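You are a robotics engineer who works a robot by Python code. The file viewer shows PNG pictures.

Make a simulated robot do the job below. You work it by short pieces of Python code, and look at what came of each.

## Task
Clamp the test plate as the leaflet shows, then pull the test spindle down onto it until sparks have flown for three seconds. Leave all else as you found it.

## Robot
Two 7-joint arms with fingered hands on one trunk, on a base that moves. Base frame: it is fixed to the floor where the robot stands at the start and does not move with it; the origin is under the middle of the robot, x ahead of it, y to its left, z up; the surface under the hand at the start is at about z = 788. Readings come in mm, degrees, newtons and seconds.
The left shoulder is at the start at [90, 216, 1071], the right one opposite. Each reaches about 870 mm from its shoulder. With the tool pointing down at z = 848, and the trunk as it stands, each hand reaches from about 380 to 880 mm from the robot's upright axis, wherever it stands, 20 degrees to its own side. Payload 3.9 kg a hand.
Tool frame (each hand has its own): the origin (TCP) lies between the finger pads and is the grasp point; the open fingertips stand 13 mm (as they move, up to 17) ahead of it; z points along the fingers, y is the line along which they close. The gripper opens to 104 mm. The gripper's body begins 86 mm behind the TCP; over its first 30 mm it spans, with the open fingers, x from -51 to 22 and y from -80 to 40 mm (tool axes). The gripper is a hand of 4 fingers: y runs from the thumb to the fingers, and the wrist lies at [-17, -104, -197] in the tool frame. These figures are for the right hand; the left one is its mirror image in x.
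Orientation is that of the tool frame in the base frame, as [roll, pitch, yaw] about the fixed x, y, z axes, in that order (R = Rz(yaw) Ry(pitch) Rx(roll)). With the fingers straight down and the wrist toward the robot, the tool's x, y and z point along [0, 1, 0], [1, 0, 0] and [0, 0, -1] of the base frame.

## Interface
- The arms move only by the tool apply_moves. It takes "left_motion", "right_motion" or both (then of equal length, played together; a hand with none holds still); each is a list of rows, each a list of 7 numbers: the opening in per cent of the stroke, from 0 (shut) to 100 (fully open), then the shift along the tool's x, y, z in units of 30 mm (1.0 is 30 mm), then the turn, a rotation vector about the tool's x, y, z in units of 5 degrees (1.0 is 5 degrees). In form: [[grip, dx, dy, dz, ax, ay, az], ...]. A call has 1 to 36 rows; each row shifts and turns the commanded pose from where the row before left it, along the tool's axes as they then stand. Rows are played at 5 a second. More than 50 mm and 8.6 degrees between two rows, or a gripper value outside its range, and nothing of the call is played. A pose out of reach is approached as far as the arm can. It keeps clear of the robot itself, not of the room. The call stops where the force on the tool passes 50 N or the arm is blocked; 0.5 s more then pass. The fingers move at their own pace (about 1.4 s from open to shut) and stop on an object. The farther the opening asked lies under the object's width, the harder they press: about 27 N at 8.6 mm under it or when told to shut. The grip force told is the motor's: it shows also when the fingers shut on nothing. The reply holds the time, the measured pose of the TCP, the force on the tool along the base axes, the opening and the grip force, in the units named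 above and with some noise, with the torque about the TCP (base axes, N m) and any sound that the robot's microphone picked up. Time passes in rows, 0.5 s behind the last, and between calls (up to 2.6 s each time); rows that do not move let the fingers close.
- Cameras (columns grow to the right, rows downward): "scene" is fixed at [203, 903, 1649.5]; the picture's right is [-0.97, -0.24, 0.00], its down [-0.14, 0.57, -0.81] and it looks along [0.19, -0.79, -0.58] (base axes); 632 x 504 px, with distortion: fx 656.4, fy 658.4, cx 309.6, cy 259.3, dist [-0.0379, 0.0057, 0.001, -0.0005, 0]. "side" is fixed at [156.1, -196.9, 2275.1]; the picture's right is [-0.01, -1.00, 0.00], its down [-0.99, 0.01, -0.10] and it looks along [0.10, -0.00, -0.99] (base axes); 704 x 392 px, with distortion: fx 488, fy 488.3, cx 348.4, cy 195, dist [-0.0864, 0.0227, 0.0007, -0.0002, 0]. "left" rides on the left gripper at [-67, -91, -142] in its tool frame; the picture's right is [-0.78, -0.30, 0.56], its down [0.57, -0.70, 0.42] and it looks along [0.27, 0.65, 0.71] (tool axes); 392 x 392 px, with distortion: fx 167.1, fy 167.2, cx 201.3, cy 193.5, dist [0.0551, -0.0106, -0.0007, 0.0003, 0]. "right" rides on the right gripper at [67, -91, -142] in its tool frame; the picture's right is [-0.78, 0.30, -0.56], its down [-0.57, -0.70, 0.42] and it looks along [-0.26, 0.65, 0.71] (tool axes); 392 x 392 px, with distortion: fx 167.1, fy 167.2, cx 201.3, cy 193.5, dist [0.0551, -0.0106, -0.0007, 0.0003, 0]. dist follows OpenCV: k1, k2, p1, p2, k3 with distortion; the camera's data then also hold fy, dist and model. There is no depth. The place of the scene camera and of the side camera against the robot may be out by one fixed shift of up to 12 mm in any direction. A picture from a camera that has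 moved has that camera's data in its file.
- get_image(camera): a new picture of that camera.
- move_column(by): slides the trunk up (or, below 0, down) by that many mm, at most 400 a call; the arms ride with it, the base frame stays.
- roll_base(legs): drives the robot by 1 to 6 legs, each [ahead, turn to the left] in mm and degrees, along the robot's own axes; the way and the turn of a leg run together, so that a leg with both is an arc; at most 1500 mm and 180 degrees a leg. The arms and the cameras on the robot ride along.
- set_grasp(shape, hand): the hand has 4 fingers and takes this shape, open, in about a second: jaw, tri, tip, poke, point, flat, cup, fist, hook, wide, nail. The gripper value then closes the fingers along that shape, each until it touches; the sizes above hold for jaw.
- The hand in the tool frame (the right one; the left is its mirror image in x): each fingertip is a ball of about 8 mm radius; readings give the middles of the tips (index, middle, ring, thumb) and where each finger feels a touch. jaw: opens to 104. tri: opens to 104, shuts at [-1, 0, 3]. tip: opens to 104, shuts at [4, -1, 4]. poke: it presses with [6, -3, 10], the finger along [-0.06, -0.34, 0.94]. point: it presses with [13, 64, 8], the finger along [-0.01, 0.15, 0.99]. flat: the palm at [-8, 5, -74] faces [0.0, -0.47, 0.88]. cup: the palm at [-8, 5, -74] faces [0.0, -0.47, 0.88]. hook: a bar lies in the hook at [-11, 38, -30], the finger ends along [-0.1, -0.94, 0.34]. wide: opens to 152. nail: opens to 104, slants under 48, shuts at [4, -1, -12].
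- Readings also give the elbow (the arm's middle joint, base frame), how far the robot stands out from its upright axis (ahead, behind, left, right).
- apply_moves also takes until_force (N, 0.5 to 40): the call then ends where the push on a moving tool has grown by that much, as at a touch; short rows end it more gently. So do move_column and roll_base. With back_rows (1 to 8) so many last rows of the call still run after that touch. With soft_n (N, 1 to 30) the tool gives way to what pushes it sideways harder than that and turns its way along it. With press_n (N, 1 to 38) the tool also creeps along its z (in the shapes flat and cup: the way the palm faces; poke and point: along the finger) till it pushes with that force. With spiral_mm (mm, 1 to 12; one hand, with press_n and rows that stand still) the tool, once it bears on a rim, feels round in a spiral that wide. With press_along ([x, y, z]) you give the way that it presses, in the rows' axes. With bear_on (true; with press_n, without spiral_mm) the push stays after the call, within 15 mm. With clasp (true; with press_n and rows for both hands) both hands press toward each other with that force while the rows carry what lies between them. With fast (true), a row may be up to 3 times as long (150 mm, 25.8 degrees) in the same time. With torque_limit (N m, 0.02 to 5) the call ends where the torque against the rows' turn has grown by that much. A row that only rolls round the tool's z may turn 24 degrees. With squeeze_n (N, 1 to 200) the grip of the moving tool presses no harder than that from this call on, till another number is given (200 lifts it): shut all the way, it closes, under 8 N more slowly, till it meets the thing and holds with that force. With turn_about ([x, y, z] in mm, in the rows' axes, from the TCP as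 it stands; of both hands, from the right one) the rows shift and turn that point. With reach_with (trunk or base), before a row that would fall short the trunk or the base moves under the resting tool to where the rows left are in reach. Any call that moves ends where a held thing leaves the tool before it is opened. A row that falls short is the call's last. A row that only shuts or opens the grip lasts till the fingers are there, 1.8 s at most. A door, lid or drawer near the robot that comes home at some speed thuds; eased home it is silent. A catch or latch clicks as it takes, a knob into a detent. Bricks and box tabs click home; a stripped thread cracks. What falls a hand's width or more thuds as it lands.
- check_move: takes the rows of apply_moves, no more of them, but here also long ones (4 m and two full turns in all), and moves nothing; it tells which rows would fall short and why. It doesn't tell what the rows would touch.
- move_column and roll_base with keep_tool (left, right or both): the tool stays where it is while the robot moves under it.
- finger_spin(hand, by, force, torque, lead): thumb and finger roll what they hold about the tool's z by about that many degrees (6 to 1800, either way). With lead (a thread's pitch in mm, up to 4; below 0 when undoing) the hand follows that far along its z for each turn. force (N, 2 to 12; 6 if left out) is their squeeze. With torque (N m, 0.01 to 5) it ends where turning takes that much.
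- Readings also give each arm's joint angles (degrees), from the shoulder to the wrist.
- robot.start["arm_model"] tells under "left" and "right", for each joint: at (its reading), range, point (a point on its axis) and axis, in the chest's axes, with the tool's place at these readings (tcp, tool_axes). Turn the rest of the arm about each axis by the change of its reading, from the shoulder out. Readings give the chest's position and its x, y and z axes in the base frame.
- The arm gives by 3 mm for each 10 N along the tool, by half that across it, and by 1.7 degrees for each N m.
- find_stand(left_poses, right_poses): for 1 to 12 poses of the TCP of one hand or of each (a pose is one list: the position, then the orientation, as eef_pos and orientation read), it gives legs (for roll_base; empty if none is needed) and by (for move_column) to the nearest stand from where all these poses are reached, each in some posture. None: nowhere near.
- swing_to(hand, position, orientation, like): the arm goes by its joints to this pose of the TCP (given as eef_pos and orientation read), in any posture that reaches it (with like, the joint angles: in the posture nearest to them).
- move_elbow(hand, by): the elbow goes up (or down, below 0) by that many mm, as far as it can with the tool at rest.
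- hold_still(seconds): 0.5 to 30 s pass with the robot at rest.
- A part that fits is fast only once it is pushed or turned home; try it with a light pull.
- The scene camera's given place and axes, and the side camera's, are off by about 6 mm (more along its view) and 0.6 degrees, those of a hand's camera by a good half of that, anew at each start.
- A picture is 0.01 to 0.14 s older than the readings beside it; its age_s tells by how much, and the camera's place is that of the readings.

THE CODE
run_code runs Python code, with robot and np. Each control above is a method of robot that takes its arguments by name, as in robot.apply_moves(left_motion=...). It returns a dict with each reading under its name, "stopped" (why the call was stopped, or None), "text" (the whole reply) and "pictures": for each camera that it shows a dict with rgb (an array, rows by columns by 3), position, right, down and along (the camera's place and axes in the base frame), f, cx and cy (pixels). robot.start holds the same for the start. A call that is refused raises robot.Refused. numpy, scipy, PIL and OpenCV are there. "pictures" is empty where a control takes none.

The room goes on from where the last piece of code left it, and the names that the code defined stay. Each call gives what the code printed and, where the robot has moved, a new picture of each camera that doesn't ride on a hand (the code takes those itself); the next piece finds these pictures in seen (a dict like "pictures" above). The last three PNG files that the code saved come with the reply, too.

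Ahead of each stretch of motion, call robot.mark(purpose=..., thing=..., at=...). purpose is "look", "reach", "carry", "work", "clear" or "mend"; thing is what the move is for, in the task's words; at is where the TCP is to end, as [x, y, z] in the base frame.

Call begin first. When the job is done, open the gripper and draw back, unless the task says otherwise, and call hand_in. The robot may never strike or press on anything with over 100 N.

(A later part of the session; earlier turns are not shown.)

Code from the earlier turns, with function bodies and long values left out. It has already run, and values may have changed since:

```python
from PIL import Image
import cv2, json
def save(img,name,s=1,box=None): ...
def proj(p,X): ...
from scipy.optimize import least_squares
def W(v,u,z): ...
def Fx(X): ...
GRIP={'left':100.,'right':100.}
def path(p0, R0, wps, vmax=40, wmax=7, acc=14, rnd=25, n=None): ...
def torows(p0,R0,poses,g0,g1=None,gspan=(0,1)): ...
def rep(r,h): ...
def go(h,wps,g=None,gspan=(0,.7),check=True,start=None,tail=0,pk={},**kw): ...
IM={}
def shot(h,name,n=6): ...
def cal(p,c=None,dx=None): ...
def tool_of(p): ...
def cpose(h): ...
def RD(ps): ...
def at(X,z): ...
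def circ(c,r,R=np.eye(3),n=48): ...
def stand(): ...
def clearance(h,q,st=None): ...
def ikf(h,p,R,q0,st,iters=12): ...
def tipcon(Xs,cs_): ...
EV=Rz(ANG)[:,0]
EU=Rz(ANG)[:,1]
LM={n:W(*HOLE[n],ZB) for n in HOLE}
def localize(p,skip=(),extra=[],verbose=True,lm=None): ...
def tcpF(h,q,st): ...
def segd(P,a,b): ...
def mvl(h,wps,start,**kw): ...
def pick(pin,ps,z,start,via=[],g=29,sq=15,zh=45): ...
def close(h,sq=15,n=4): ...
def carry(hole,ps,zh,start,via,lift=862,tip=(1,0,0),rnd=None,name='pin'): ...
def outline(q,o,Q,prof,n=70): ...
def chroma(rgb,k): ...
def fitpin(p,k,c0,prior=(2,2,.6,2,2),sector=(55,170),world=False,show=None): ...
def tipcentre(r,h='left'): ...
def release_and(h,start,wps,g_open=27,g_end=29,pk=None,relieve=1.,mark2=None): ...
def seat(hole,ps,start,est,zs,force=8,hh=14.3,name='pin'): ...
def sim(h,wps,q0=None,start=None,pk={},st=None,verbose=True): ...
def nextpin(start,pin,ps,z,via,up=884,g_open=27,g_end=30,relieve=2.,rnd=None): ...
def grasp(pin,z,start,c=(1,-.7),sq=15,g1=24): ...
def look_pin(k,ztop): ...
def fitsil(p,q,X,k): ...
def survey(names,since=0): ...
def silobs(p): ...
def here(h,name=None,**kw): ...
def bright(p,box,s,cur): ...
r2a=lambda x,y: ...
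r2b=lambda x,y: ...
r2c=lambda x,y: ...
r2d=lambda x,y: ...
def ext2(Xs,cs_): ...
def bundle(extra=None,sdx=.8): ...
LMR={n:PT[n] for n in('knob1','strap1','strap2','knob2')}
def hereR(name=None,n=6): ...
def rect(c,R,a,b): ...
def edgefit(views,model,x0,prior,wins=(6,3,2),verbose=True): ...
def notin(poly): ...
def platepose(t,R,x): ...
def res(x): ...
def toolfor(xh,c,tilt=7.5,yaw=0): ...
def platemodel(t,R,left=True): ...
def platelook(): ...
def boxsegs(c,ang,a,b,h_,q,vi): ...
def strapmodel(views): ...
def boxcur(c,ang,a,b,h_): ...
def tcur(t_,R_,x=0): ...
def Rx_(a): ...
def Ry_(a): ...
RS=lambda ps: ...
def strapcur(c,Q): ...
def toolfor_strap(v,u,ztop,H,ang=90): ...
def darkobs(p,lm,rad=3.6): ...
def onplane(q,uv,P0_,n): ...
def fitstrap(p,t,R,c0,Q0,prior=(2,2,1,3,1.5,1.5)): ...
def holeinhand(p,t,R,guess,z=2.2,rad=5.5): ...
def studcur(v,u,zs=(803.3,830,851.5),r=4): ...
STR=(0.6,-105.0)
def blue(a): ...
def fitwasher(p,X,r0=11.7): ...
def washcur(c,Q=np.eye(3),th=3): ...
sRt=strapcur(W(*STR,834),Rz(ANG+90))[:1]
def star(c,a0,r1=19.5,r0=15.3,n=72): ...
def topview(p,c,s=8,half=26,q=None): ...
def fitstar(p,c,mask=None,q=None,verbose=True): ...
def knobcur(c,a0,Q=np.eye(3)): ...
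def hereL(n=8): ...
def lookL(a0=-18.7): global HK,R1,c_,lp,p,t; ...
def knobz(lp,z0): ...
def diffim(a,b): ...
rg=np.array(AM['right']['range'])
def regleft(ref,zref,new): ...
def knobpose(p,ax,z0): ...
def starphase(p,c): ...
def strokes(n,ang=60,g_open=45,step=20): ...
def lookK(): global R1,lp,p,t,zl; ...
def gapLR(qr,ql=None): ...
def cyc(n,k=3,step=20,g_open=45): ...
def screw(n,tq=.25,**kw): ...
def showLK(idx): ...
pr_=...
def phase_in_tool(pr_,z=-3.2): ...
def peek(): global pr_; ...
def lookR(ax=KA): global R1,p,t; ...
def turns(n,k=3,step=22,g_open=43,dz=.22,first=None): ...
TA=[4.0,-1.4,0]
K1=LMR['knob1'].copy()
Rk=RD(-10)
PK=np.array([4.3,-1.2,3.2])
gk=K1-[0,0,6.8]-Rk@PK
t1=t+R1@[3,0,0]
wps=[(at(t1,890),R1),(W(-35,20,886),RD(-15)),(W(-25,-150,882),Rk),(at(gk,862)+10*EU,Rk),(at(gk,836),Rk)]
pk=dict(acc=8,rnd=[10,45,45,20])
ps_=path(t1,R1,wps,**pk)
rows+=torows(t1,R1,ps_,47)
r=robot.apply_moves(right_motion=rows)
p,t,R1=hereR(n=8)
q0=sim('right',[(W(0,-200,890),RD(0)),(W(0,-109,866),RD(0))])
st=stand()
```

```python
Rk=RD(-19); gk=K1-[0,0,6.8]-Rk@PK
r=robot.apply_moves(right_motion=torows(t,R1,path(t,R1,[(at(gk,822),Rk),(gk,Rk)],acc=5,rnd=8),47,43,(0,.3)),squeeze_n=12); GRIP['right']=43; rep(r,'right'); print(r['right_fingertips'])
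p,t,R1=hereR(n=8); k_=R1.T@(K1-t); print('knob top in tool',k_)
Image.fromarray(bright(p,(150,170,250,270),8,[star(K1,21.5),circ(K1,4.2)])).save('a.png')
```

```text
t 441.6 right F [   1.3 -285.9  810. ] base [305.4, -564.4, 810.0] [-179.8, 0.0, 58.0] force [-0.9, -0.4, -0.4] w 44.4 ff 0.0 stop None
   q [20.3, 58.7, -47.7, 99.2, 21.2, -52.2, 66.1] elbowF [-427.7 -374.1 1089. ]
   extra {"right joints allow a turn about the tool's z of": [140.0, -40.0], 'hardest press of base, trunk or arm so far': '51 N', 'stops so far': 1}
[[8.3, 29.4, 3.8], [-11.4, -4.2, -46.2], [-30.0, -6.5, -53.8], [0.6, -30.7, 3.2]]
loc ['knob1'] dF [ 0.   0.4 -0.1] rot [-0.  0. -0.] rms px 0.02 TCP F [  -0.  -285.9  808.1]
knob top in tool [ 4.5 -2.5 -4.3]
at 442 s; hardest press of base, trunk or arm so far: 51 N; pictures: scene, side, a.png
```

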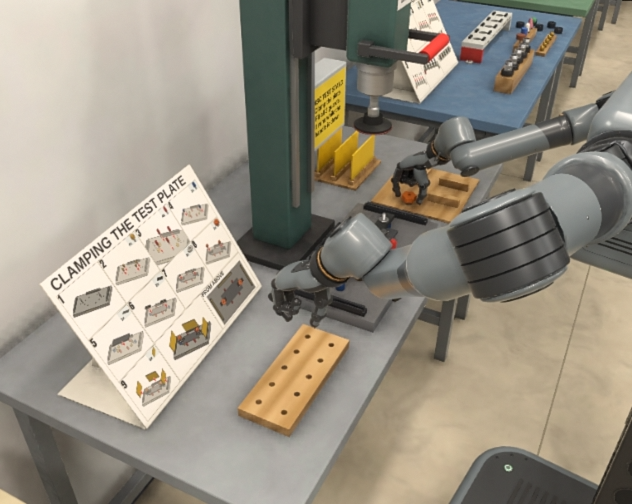

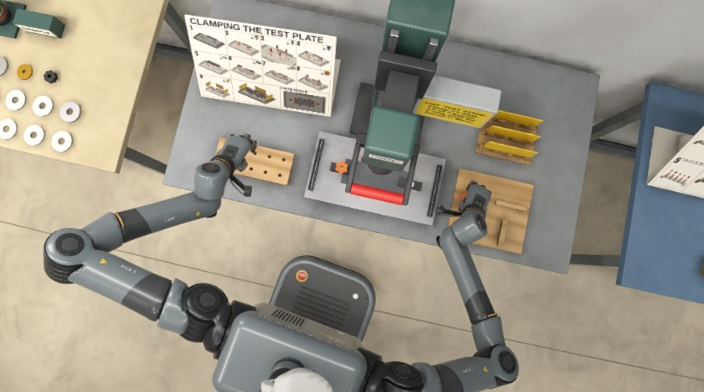

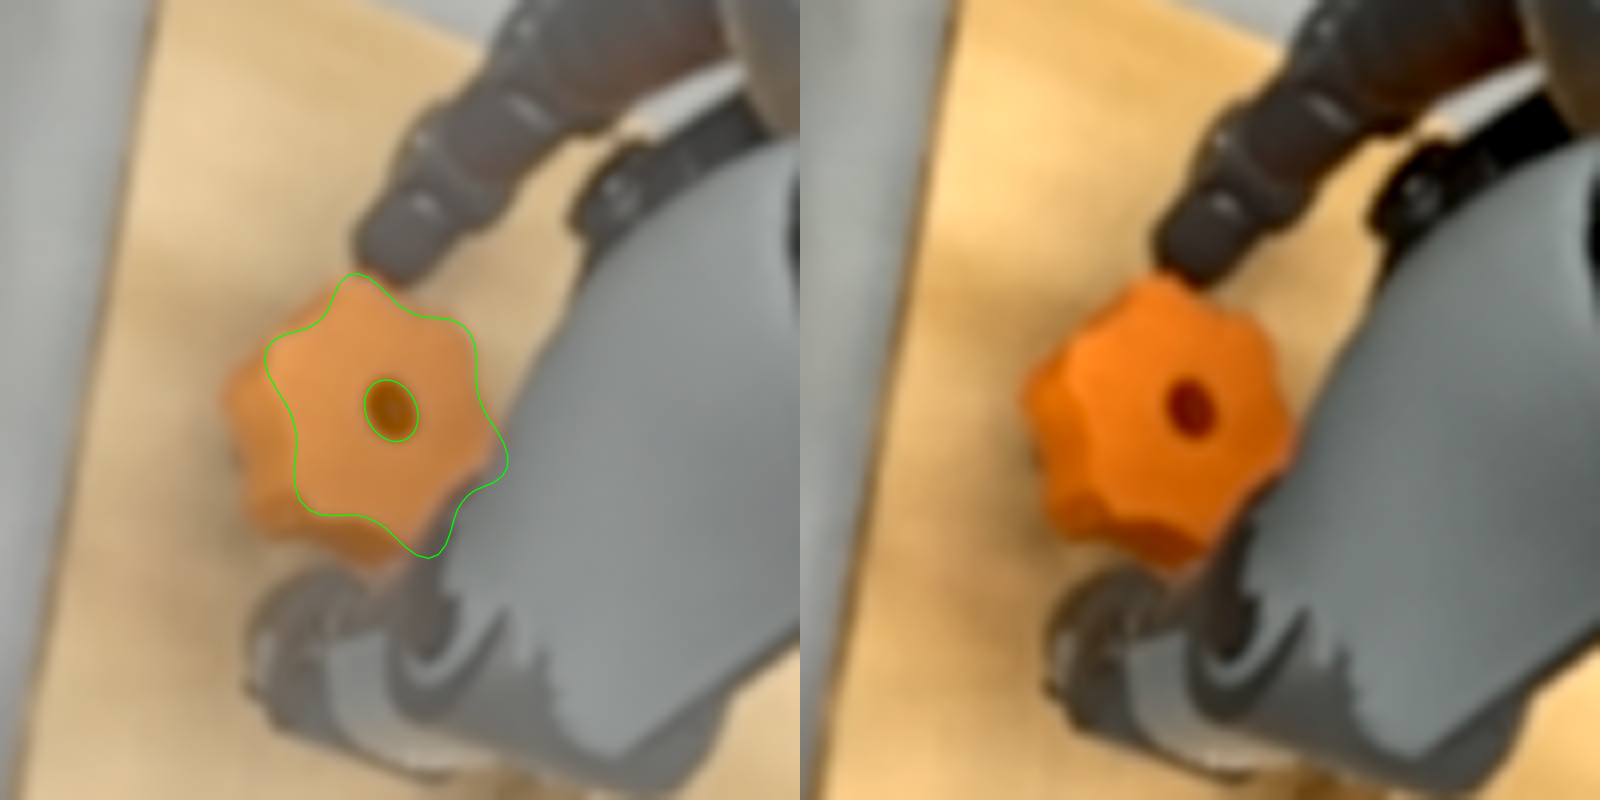

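```python
rows=[[40,0,-1/30,0,0,0,0]]+[[0,0,0,0,0,0,0]]*3
r=robot.apply_moves(right_motion=rows,squeeze_n=12); GRIP['right']=0; rep(r,'right'); print(r['right_fingertips'])
LMR.pop('knob1'); t=t-R1[:,1]*1.
pg=shot('right','kg',6); pg['loc']=(cal(pg),)+tool_of(pg); HK=holeinhand(pg,*tool_of(pg),np.array([4,-1.6,-4]),z=-4.0); print('hole',HK)
def patchobs(p,ref,pts,half=6,q=None,thr=.45):
    q=q or cal(p); qr=ref['loc'][0]; out=[]; g=np.linspace(-half,half,25); V,U=np.meshgrid(g,g,indexing='ij')
    I0=ref['rgb'].astype(np.float32); I1=p['rgb'].astype(np.float32)
    for n,X in pts.items():
        P_=(X+V[...,None]*EV+U[...,None]*EU).reshape(-1,3)
        if np.dot(X-q['position'],q['along'])<40: continue
        a=proj(qr,P_).reshape(25,25,2).astype(np.float32); b=proj(q,P_).reshape(25,25,2).astype(np.float32)
        if min(a.min(),b.min())<4 or max(a.max(),b.max())>387: continue
        nz=lambda I:(I-I.mean((0,1)))/(I-I.mean((0,1))).std()
        T=nz(cv2.remap(I0,a[...,0],a[...,1],cv2.INTER_CUBIC))
        f=lambda x:(nz(cv2.remap(I1,b[...,0]+np.float32(x[0]),b[...,1]+np.float32(x[1]),cv2.INTER_CUBIC))-T).ravel()
        s0=min(([dx,dy] for dx in np.arange(-3,3.1,.75) for dy in np.arange(-3,3.1,.75)),key=lambda x:(f(x)**2).sum())
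        s=least_squares(f,np.array(s0)+1e-3,jac=lambda x:np.c_[(f(x+[.25,0])-f(x-[.25,0]))*2,(f(x+[0,.25])-f(x-[0,.25]))*2]); e=np.sqrt(np.mean(s.fun**2))
        if e<thr: out.append((n,X,proj(q,X)[0]+s.x,.15))
    return out
REFR=[v for k,v in IM.items() if v.get('h')=='right' and 'loc' in v and abs(Fx(v['loc'][1])[1]+110)<3 and abs(Fx(v['loc'][1])[2]-856.3)<1][0]
PR={'strA':W(0.6+12.9,-105+34.7,834),'strB':W(0.6-12.9,-105+34.7,834),'plA':W(-38.5,-100,823.3),'pinRb':W(46.7,-45.9,829),'pinLb':W(46.7,45.9,829),'railR':W(-80,-190,813),'railB':W(95,-78,813),'strL':W(-12.5,70.6,832)}
def hereP(ref=None,pts=None,n=8):
    p=shot('right','x%d'%len(IM),n); z,t,R=localize(p,skip=set(LM),extra=silobs(p)+patchobs(p,ref or REFR,pts or PR)); return p,t,R
if 26<r['right_gripper_width']<40:
    Rg=RD(0); g=W(*STR,861+24.9)-Rg@HK
    robot.mark(purpose='carry',thing='second star knob',at=list(map(float,g-[0,0,16])))
    wps=[(at(t,850),R1),(W(0,-200,886),RD(-5)),(at(g,887)-8*EU,Rg),(g,Rg)]
    pk=dict(acc=6,vmax=34,rnd=[20,35,6]); sim('right',wps,start=(t,R1),pk=pk)
    r=go('right',wps,start=(t,R1),pk=pk); print(r['right_fingertips'])
    p,t,R1=hereP(); HK=holeinhand(p,t,R1,HK,z=HK[2]); c_=t+R1@HK; print(HK,'knob top',Fx(c_))
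    Image.fromarray(bright(p,(150,180,230,260),10,knobcur(c_,40.5)+washcur(W(*STR,836.3),th=4)+sRt)).save('a.png')
```

```text
t 443.3 right F [  -0.1 -286.2  807.5] base [304.0, -564.3, 807.5] [-179.9, 0.0, 58.0] force [0.3, -0.5, 0.6] w 33.1 ff 12.0 stop None
   q [20.1, 58.8, -47.7, 99.4, 21.1, -52.1, 66.1] elbowF [-426.5 -373.7 1089.8]
   extra {'left_mean force': [-0.28, 0.06, 0.05], 'right_mean force': [-0.15, -0.09, -0.06], 'right_touch': [[7.0, 18.2, 4.1], None, None, [1.8, -18.1, 3.6]], "right joints allow a turn about the tool's z of": [140.0, -40.0], 'hardest press of base, trunk or arm so far': '51 N', 'stops so far': 1}
[[9.3, 23.0, 4.1], [-10.7, -2.7, -52.4], [-29.6, -5.6, -61.7], [-0.5, -23.9, 2.9]]
hole [ 3.6 -0.7 -4. ]
clear (85, 'disc') at [   1.3 -108.6  881.9] end (85, 'disc') ikerr 0.0 min|q6| 53 maxdq 3 margin 29 [ 31.   51.7 -54.4 113.8  23.  -65.4  60. ]
t 446.0 right F [   1.4 -109.7  883.9] base [346.7, -393.1, 883.9] [-180.0, 0.1, 76.1] force [0.1, -0.7, -1.5] w 32.8 ff 12.5 stop None
   q [30.8, 50.9, -53.9, 113.4, 22.7, -66.1, 59.8] elbowF [-370.7 -344.3 1080.5]
   extra {'right_touch': [[7.0, 18.5, 4.1], None, None, [2.0, -18.0, 2.9]], "right joints allow a turn about the tool's z of": [70.0, -220.0], 'hardest press of base, trunk or arm so far': '51 N', 'stops so far': 1}
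[[9.3, 23.0, 4.1], [-11.3, -3.3, -56.9], [-30.0, -4.8, -64.3], [-0.3, -23.5, 3.2]]
loc ['s_pinRf', 'strA', 'strB', 'plA', 'pinRb', 'pinLb', 'railR', 'railB'] dF [0.  0.1 0.8] rot [ 0.22 -0.06 -0.08] rms px 0.16 TCP F [   2.9 -108.9  882.1]
[ 4.3 -0.8 -4. ] knob top [   2.1 -104.5  886.1]
at 446 s; hardest press of base, trunk or arm so far: 51 N; pictures: scene, side, a.png
```

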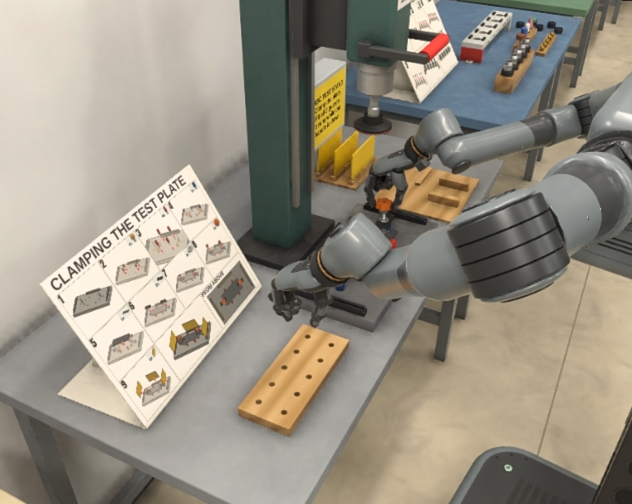

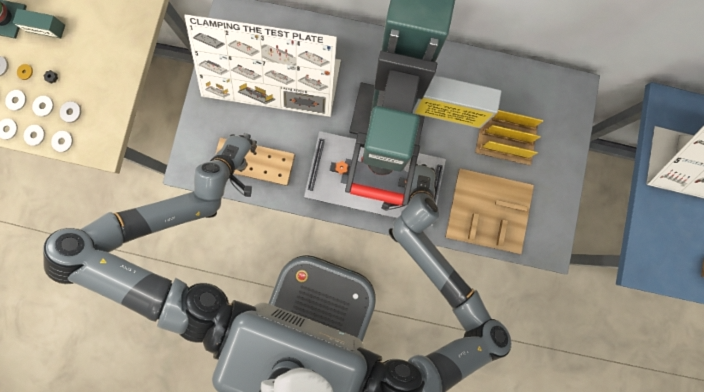

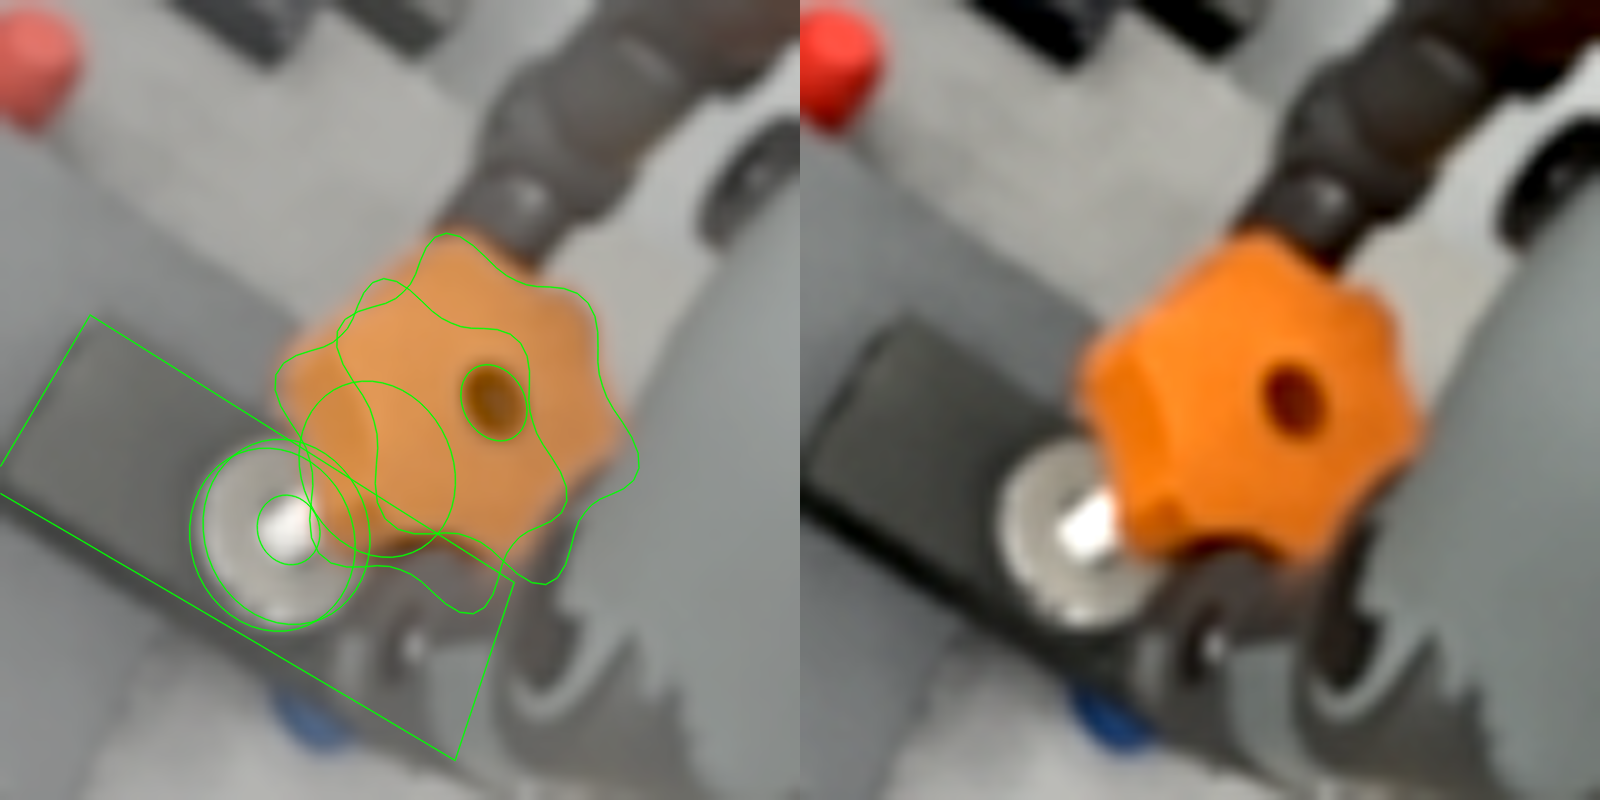

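```python
g=W(*STR,856+24.9)-Rg@HK
r=robot.apply_moves(right_motion=torows(t,R1,[(at(g,g[2]+2.5),Rg),(g,Rg)],0)); rep(r,'right')
p,t,R1=hereP(); HK=holeinhand(p,t,R1,HK,z=HK[2]); c_=t+R1@HK; print('knob top',Fx(c_))
err=Fx(c_)[:2]-STR
if np.abs(err).max()<1.6:
    g=t-.8*(err[0]*EV+err[1]*EU)
    rows=torows(t,R1,[(g-[0,0,z],R1) for z in (.3,1.2,2.2,3.2,4.2,5.4,6.8,8.2,9.6,11,12.2,13.4,14.6,15.8)],0)
    r=robot.apply_moves(right_motion=rows,until_force=3.5); rep(r,'right'); print(r['right_fingertips'],r['right_wrist_torque'])
    p,t,R1=hereP(); HK=holeinhand(p,t,R1,HK,z=HK[2]); c_=t+R1@HK; print('knob top',Fx(c_),HK)
Image.fromarray(bright(p,(150,180,230,260),10,knobcur(c_,40.5)+washcur(W(*STR,836.3),th=4)+sRt)).save('a.png')
```

```text
t 446.8 right F [   0.1 -108.8  878.5] base [345.6, -391.9, 878.5] [-179.8, 0.1, 76.7] force [0.6, 0.1, -0.9] w 32.8 ff 12.2 stop None
   q [30.2, 51.0, -54.1, 113.4, 22.3, -65.3, 59.5] elbowF [-375.6 -344.3 1079.7]
   extra {'right_touch': [[7.3, 17.7, 4.0], None, None, [1.4, -17.8, 3.2]], "right joints allow a turn about the tool's z of": [110.0, -220.0], 'hardest press of base, trunk or arm so far': '51 N', 'stops so far': 1}
loc ['s_pinRf', 'strA', 'strB', 'plA', 'pinRb', 'pinLb', 'railR', 'railB'] dF [ 1.2 -0.6  0.5] rot [ 0.14 -0.1  -0.16] rms px 0.15 TCP F [   0.7 -109.2  877.3]
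knob top [  -0.1 -104.8  881.3]
t 449.8 right F [   1.5 -109.5  868. ] base [346.8, -392.9, 868.0] [-179.8, 0.1, 76.7] force [-0.2, 0.7, 1.0] w 32.8 ff 12.1 stop stopped in row 12 (right hand): the force on the tool changed by as much as was asked; the commanded pose now lies on the row's line, as far along as the tool got
   q [30.3, 50.8, -55.4, 112.0, 21.5, -63.7, 60.1] elbowF [-374.  -345.6 1079.7]
   extra {'right_touch': [[7.4, 18.1, 4.3], None, None, [2.1, -18.5, 3.3]], "right joints allow a turn about the tool's z of": [120.0, -220.0], 'hardest press of base, trunk or arm so far': '51 N', 'stops so far': 1, 'stopped in row 12 (right hand)': "the force on the tool changed by as much as was asked; the commanded pose now lies on the row's line, as far along as the tool got"}
[[9.3, 23.0, 4.1], [-11.3, -3.3, -56.9], [-30.0, -4.8, -64.3], [-0.3, -23.5, 3.2]] [0.02, 0.01, -0.01]
loc ['s_pinRf', 'strA', 'strB', 'plA', 'pinRb', 'pinLb', 'railR', 'railB'] dF [ 0.5 -1.1  0.5] rot [-0.    0.03 -0.14] rms px 0.13 TCP F [   1.6 -109.6  866.7]
knob top [   1.  -105.4  870.7] [ 4.2 -0.6 -4. ]
at 450 s; hardest press of base, trunk or arm so far: 51 N; pictures: scene, side, a.png
```

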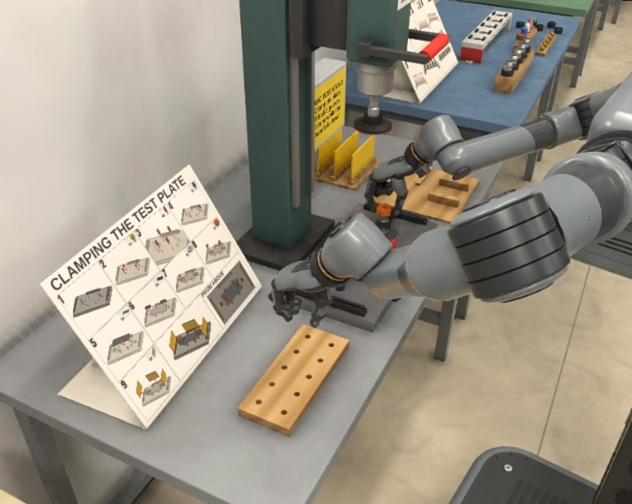

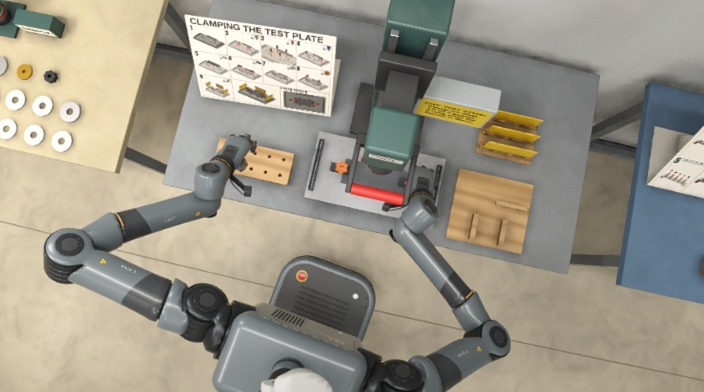

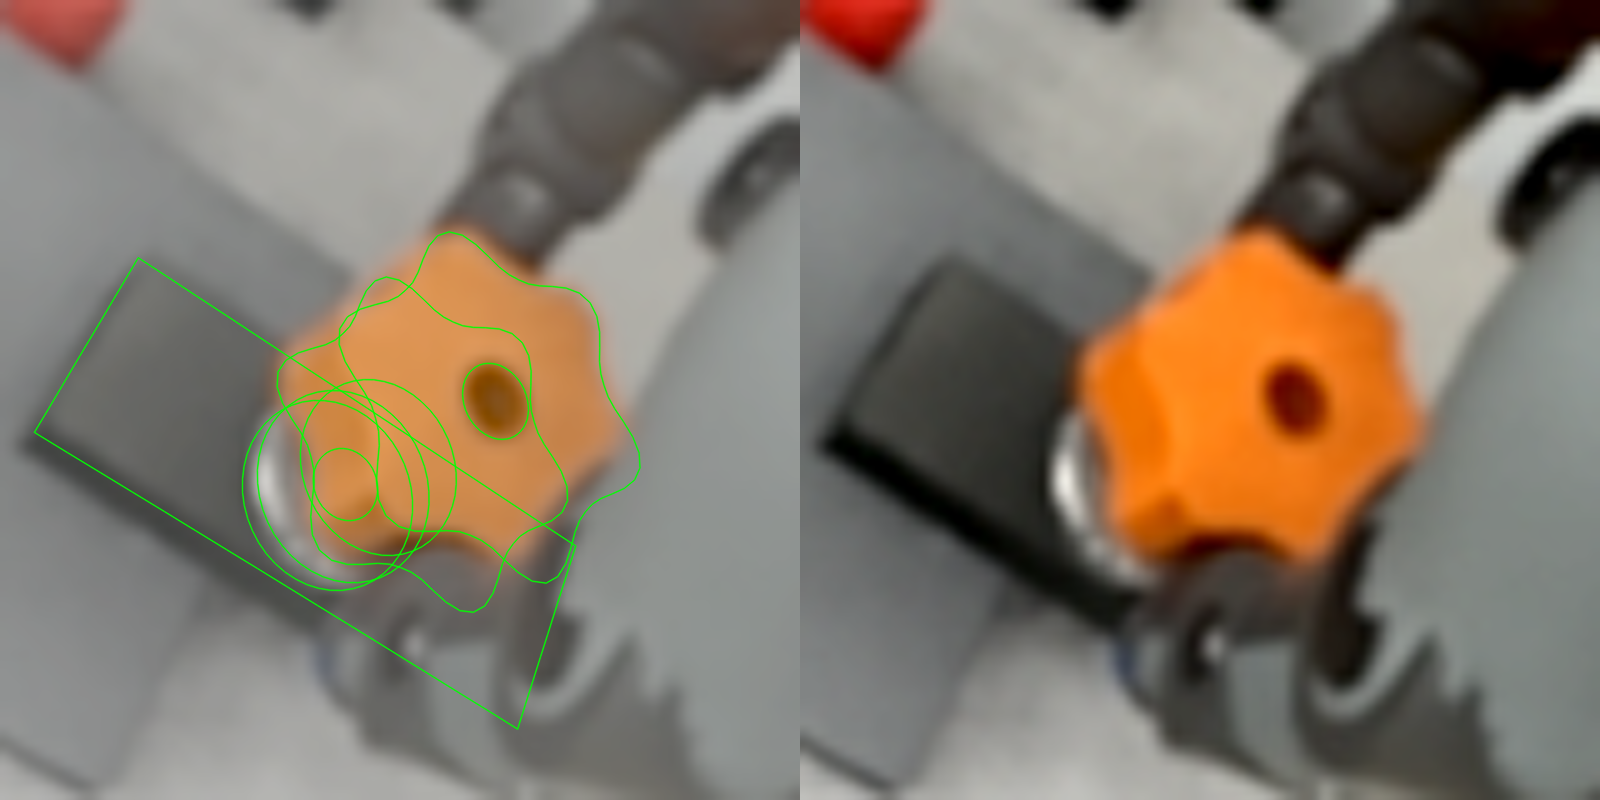

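```python
robot.mark(purpose='work',thing='second star knob (screw it down)',at=list(map(float,t-[0,0,7])))
TA=[4.1,-0.8,0]
rows=[[0,0,0,0,0,0,0],[0,0,0,0,0,0,12/5],[0,0,0,0,0,0,12/5]]+cyc(2,k=6,step=22,g_open=43)
print(robot.check_move(right_motion=rows)['text'][:200])
r=robot.apply_moves(right_motion=rows,press_n=2,torque_limit=.2,squeeze_n=14,turn_about=TA); rep(r,'right'); print(r['right_fingertips'],'torque',r['right_wrist_torque'])
print(clearance('right',np.array(r['right_joint angles'])))
KB=(0.8,-105.1); KZ=[869.5]
def lookR(ax=KB):
    global p,t,R1
    p,t,R1=hereP(); kz_,d_=knobpose(p,ax,KZ[0]); KZ[0]=kz_; k_=R1.T@(W(*ax,kz_)-t); print('knob z %.2f'%kz_,d_,'in tool',k_)
    ph=fitstar(p,W(*ax,kz_))
    Image.fromarray(bright(p,(150,180,230,260),9,knobcur(W(*ax,kz_),ph)+washcur(W(*ax,836.3),th=4)+sRt)).save('b.png'); return k_
k_=lookR()
```

```text
every row is in reach
right fingertips at the last pose, as now bent (base frame): [[371.0, -400.0, 862.0], [338.0, -400.0, 923.0], [324.0, -413.0, 930.0], [328.0, -378.0, 863.0]]
t 460.8 right F [   0.5 -108.7  866.1] base [346.0, -391.9, 866.1] [179.8, 0.1, 52.8] force [3.3, 0.7, 1.5] w 31.1 ff 13.7 stop None
   q [29.2, 41.7, -54.4, 109.1, 11.0, -81.5, 79.5] elbowF [-365.1 -311.5 1051.5]
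   extra {'right_touch': [[8.7, 17.4, 3.4], None, None, [0.3, -18.7, 3.3]], "right joints allow a turn about the tool's z of": [50.0, -240.0], 'hardest press of base, trunk or arm so far': '51 N', 'stops so far': 1}
[[9.1, 22.1, 3.4], [-12.1, -2.2, -57.4], [-30.0, -4.8, -64.3], [-1.0, -24.9, 3.5]] torque [0.06, 0.03, 0.03]
(58, 'disc')
loc ['s_pinRf', 'strA', 'strB', 'plA', 'pinRb', 'pinLb', 'railR'] dF [-0.3 -0.5  0.3] rot [ 0.17 -0.29  0.02] rms px 0.78 TCP F [   0.  -110.   866.1]
knob z 870.88 [-0.4 -0.6] in tool [ 4.8 -1.2 -4.8]
star r 15.8 amp 1.1 lobe at 0.7 off [0.6 1.4] n 65
at 461 s; hardest press of base, trunk or arm so far: 51 N; pictures: scene, side, b.png
```

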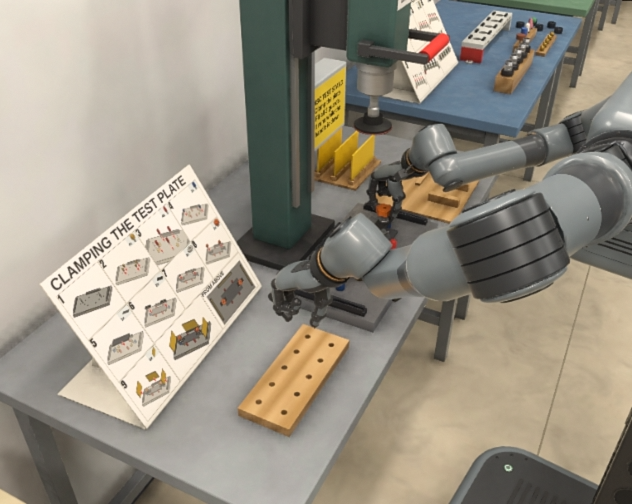

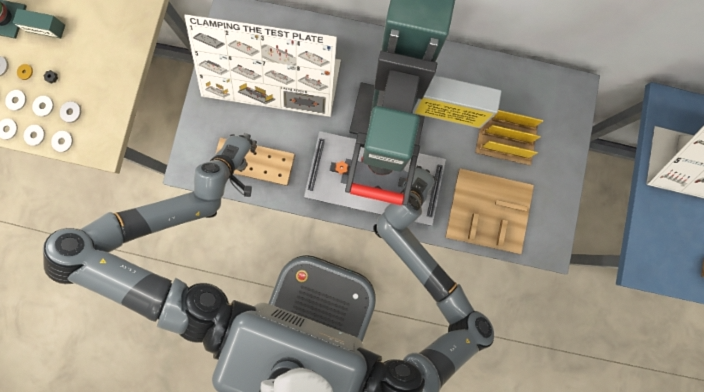

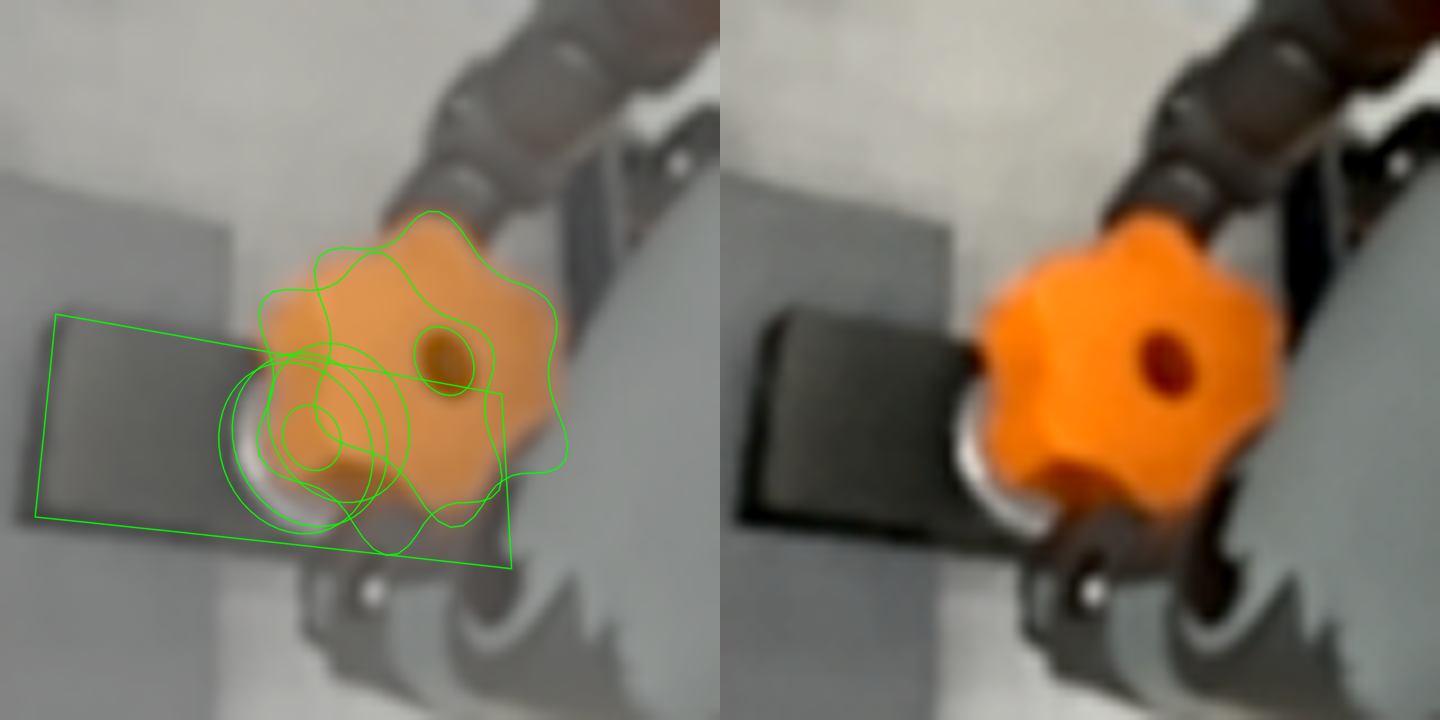

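```python
REF2=p
def lookR2():
    global p,t,R1
    p=shot('right','x%d'%len(IM),8); z_,t,R1=localize(p,skip=set(LM),extra=patchobs(p,REF2,{**PR,'pinRf':W(-46.7,-45.9,826),'plB':W(36,-100,823.3)}),verbose=False)
    kz_,d_=knobpose(p,KB,KZ[0]); KZ[0]=kz_; k_=R1.T@(W(*KB,kz_)-t); print('knob z %.2f'%kz_,d_,'in tool',k_); ph=fitstar(p,W(*KB,kz_))
    Image.fromarray(bright(p,(150,180,230,260),9,[circ(W(*KB,kz_),4.2)]+sRt)).save('b.png'); return k_
r=robot.apply_moves(right_motion=cyc(2,k=6,step=22,g_open=43),press_n=2,torque_limit=.2,turn_about=TA); rep(r,'right'); print(r['right_fingertips'],'torque',r['right_wrist_torque'])
print(clearance('right',np.array(r['right_joint angles']))); k_=lookR2()
```

```text
t 470.8 right F [  -0.1 -108.2  863.2] base [345.6, -391.2, 863.2] [179.6, 0.0, 53.1] force [1.3, 2.9, 2.2] w 32.0 ff 14.2 stop None
   q [28.9, 41.3, -54.4, 108.6, 10.4, -81.1, 79.3] elbowF [-366.  -310.3 1047.9]
   extra {'right_touch': [[8.4, 16.7, 4.5], None, None, [-0.2, -18.6, 2.2]], "right joints allow a turn about the tool's z of": [70.0, -240.0], 'hardest press of base, trunk or arm so far': '51 N', 'stops so far': 1}
[[9.1, 22.1, 3.4], [-12.1, -2.2, -57.4], [-30.0, -4.8, -64.3], [-0.6, -23.4, 1.7]] torque [0.04, 0.0, 0.04]
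(59, 'disc')
knob z 870.56 [-0.4 -0.7] in tool [ 4.1 -1.4 -7.5]
star r 16.1 amp 1.1 lobe at -17.4 off [0.1 2.4] n 38
at 471 s; hardest press of base, trunk or arm so far: 51 N; pictures: scene, side, b.png
```

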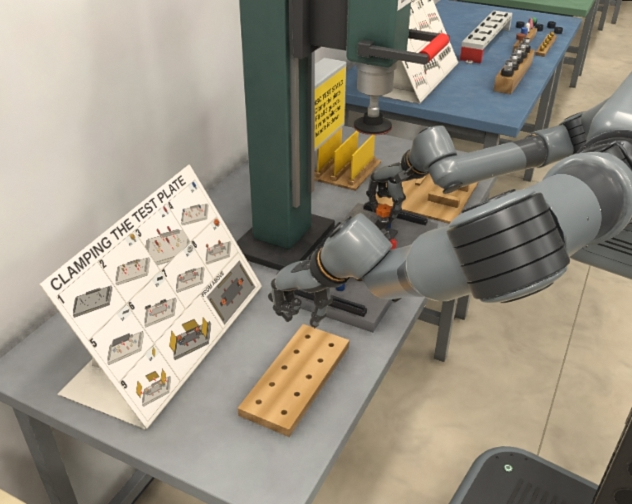

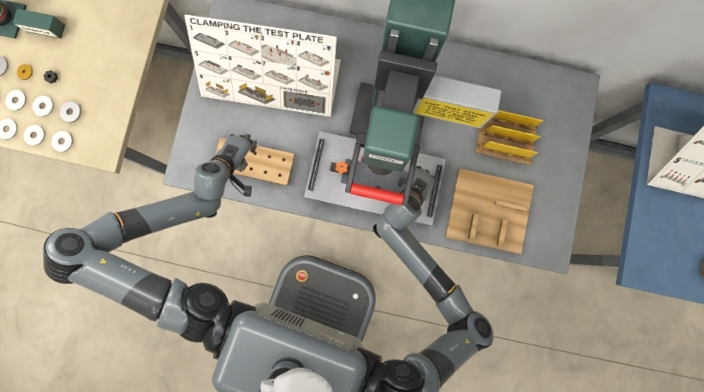

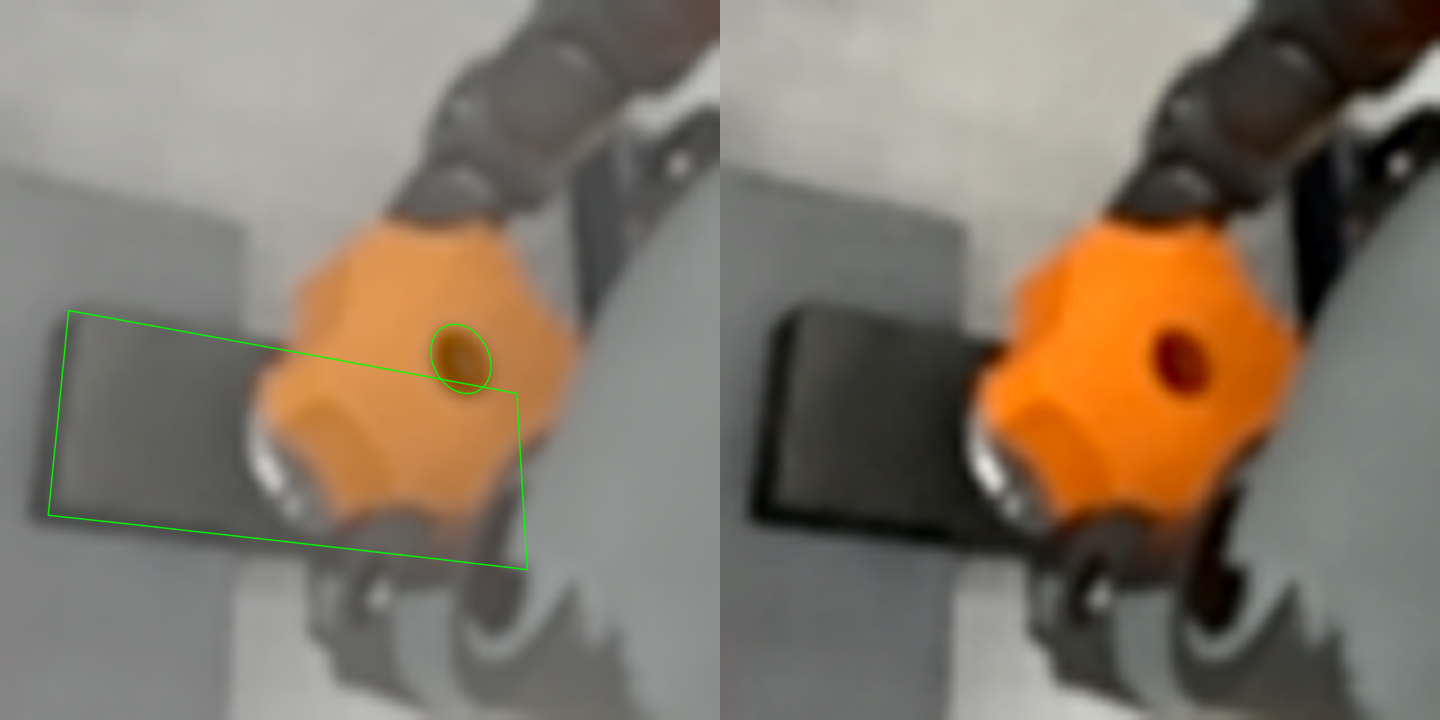

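```python
def pair(dz,tq=.2):
    rows=cyc(2,k=6,step=22,g_open=43); rows=rows[:1]+[[43,0,0,dz/30,0,0,0]]+rows[1:] if abs(dz)>.4 else rows
    r=robot.apply_moves(right_motion=rows,torque_limit=tq,squeeze_n=16,turn_about=TA); rep(r,'right'); print('torque',r['right_wrist_torque'],clearance('right',np.array(r['right_joint angles']))); return r
r=pair(-2.3); k_=lookR2()
if r['stopped'] is None:
    r=pair(0); k_=lookR2()
```

```text
t 480.9 right F [  -0.5 -108.1  864.2] base [345.2, -391.1, 864.2] [179.8, -0.4, 53.0] force [1.4, 2.6, 0.1] w 31.0 ff 16.7 stop None
   q [24.3, 36.3, -48.7, 107.9, 6.4, -82.3, 73.9] elbowF [-381.1 -293.  1022.7]
   extra {'right_touch': [[7.5, 16.2, 4.8], None, None, [-0.5, -19.3, 2.5]], "right joints allow a turn about the tool's z of": [70.0, -240.0], 'hardest press of base, trunk or arm so far': '51 N', 'stops so far': 1}
torque [0.02, -0.01, 0.02] (61, 'disc')
knob z 869.46 [-0.3 -0.6] in tool [ 3.9 -1.2 -5.4]
star r 16.6 amp 1.1 lobe at -22.5 off [-0.2  1.5] n 56
t 490.7 right F [  -0.3 -107.8  863.8] base [345.5, -390.8, 863.8] [179.6, -0.1, 52.6] force [1.9, 3.0, 0.5] w 29.5 ff 15.9 stop None
   q [22.0, 33.0, -45.8, 107.0, 3.7, -83.2, 70.8] elbowF [-387.4 -278.5 1012.2]
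   extra {'right_touch': [[7.7, 17.0, 4.4], None, None, [-0.2, -19.0, 3.0]], "right joints allow a turn about the tool's z of": [70.0, -240.0], 'hardest press of base, trunk or arm so far': '51 N', 'stops so far': 1}
torque [0.02, 0.05, 0.0] (61, 'disc')
knob z 868.30 [-0.3 -0.5] in tool [ 3.5 -1.2 -4.6]
star r 16.7 amp 1.3 lobe at 19.6 off [-0.5  0.9] n 58
at 491 s; hardest press of base, trunk or arm so far: 51 N; pictures: scene, side, b.png
```

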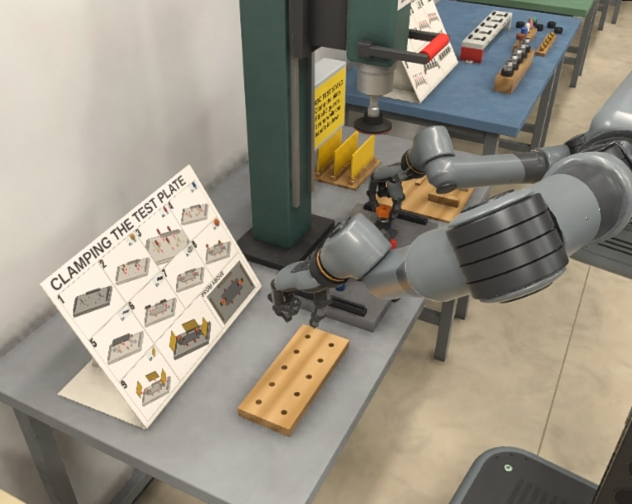

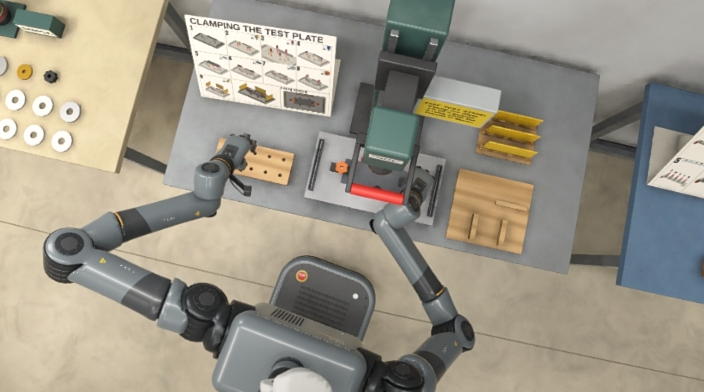

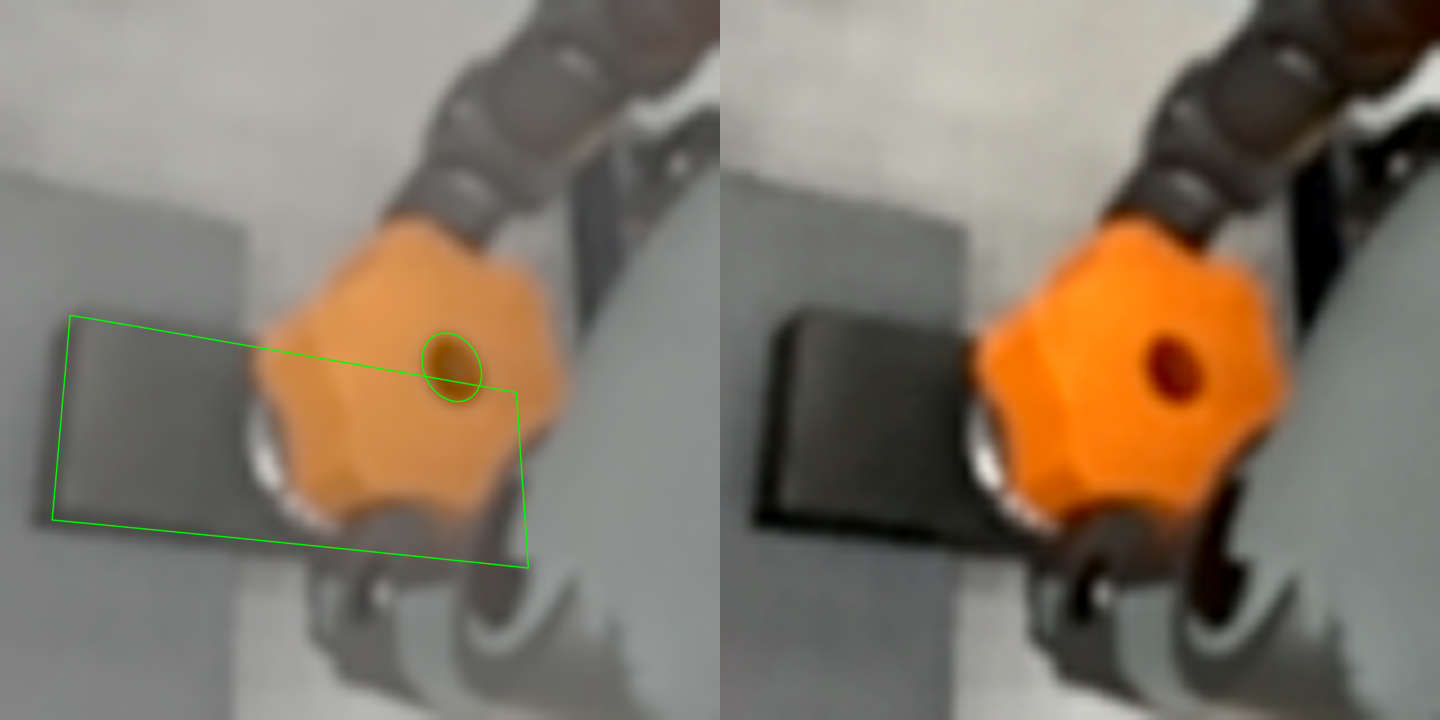

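```python
def pair(dz,tq=.14,side=None,n=2):
    rows=cyc(n,k=6,step=22,g_open=43); s_=np.zeros(3) if side is None else R1.T@side
    rows=rows[:1]+[[43,float(s_[0]/30),float(s_[1]/30),dz/30,0,0,0]]+rows[1:]
    r=robot.apply_moves(right_motion=rows,torque_limit=tq,squeeze_n=18,turn_about=TA); rep(r,'right'); print('torque',r['right_wrist_torque'],clearance('right',np.array(r['right_joint angles']))); return r
r=pair(.6,side=np.array([.35,.55,0])); k_=lookR2()
if r['stopped'] is None and r['right_wrist_torque'][2]<.1:
    r=pair(1.0); k_=lookR2()
```

```text
t 500.7 right F [   0.3 -108.7  864. ] base [345.9, -391.8, 864.0] [179.6, 0.0, 52.9] force [2.3, 2.4, 0.0] w 28.5 ff 17.8 stop None
   q [21.5, 32.4, -45.0, 107.0, 3.4, -82.9, 69.6] elbowF [-387.2 -280.7 1009.9]
   extra {'right_touch': [[7.9, 17.6, 4.3], None, None, [-1.3, -19.1, 3.3]], "right joints allow a turn about the tool's z of": [70.0, -240.0], 'hardest press of base, trunk or arm so far': '51 N', 'stops so far': 1}
torque [-0.02, -0.02, 0.06] (62, 'disc')
knob z 867.48 [-0.2 -0.4] in tool [ 3.9 -1.9 -4. ]
star r 16.6 amp 1.4 lobe at 1.9 off [-0.3  1. ] n 55
t 510.9 right F [   1.5 -110.2  862.6] base [346.7, -393.6, 862.6] [179.9, -0.3, 74.1] force [1.4, -0.9, -0.3] w 30.2 ff 18.3 stop stopped in row 29 (right hand): the torque grew by the amount asked; the commanded pose is now the measured one
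   q [20.9, 39.5, -43.8, 109.9, 14.8, -69.4, 51.3] elbowF [-398.4 -307.9 1024.1]
   extra {'right_touch': [[7.3, 17.9, 3.8], None, None, [1.2, -19.1, 2.6]], "right joints allow a turn about the tool's z of": [90.0, -220.0], 'hardest press of base, trunk or arm so far': '51 N', 'stops so far': 1, 'stopped in row 29 (right hand)': 'the torque grew by the amount asked; the commanded pose is now the measured one'}
torque [-0.01, -0.03, 0.15] (92, 'disc')
knob z 866.22 [0.3 0.6] in tool [ 3.7 -1.9 -3.9]
star r 16.4 amp 1.0 lobe at 9.8 off [0.3 1.4] n 77
at 511 s; hardest press of base, trunk or arm so far: 51 N; pictures: scene, side, b.png
```

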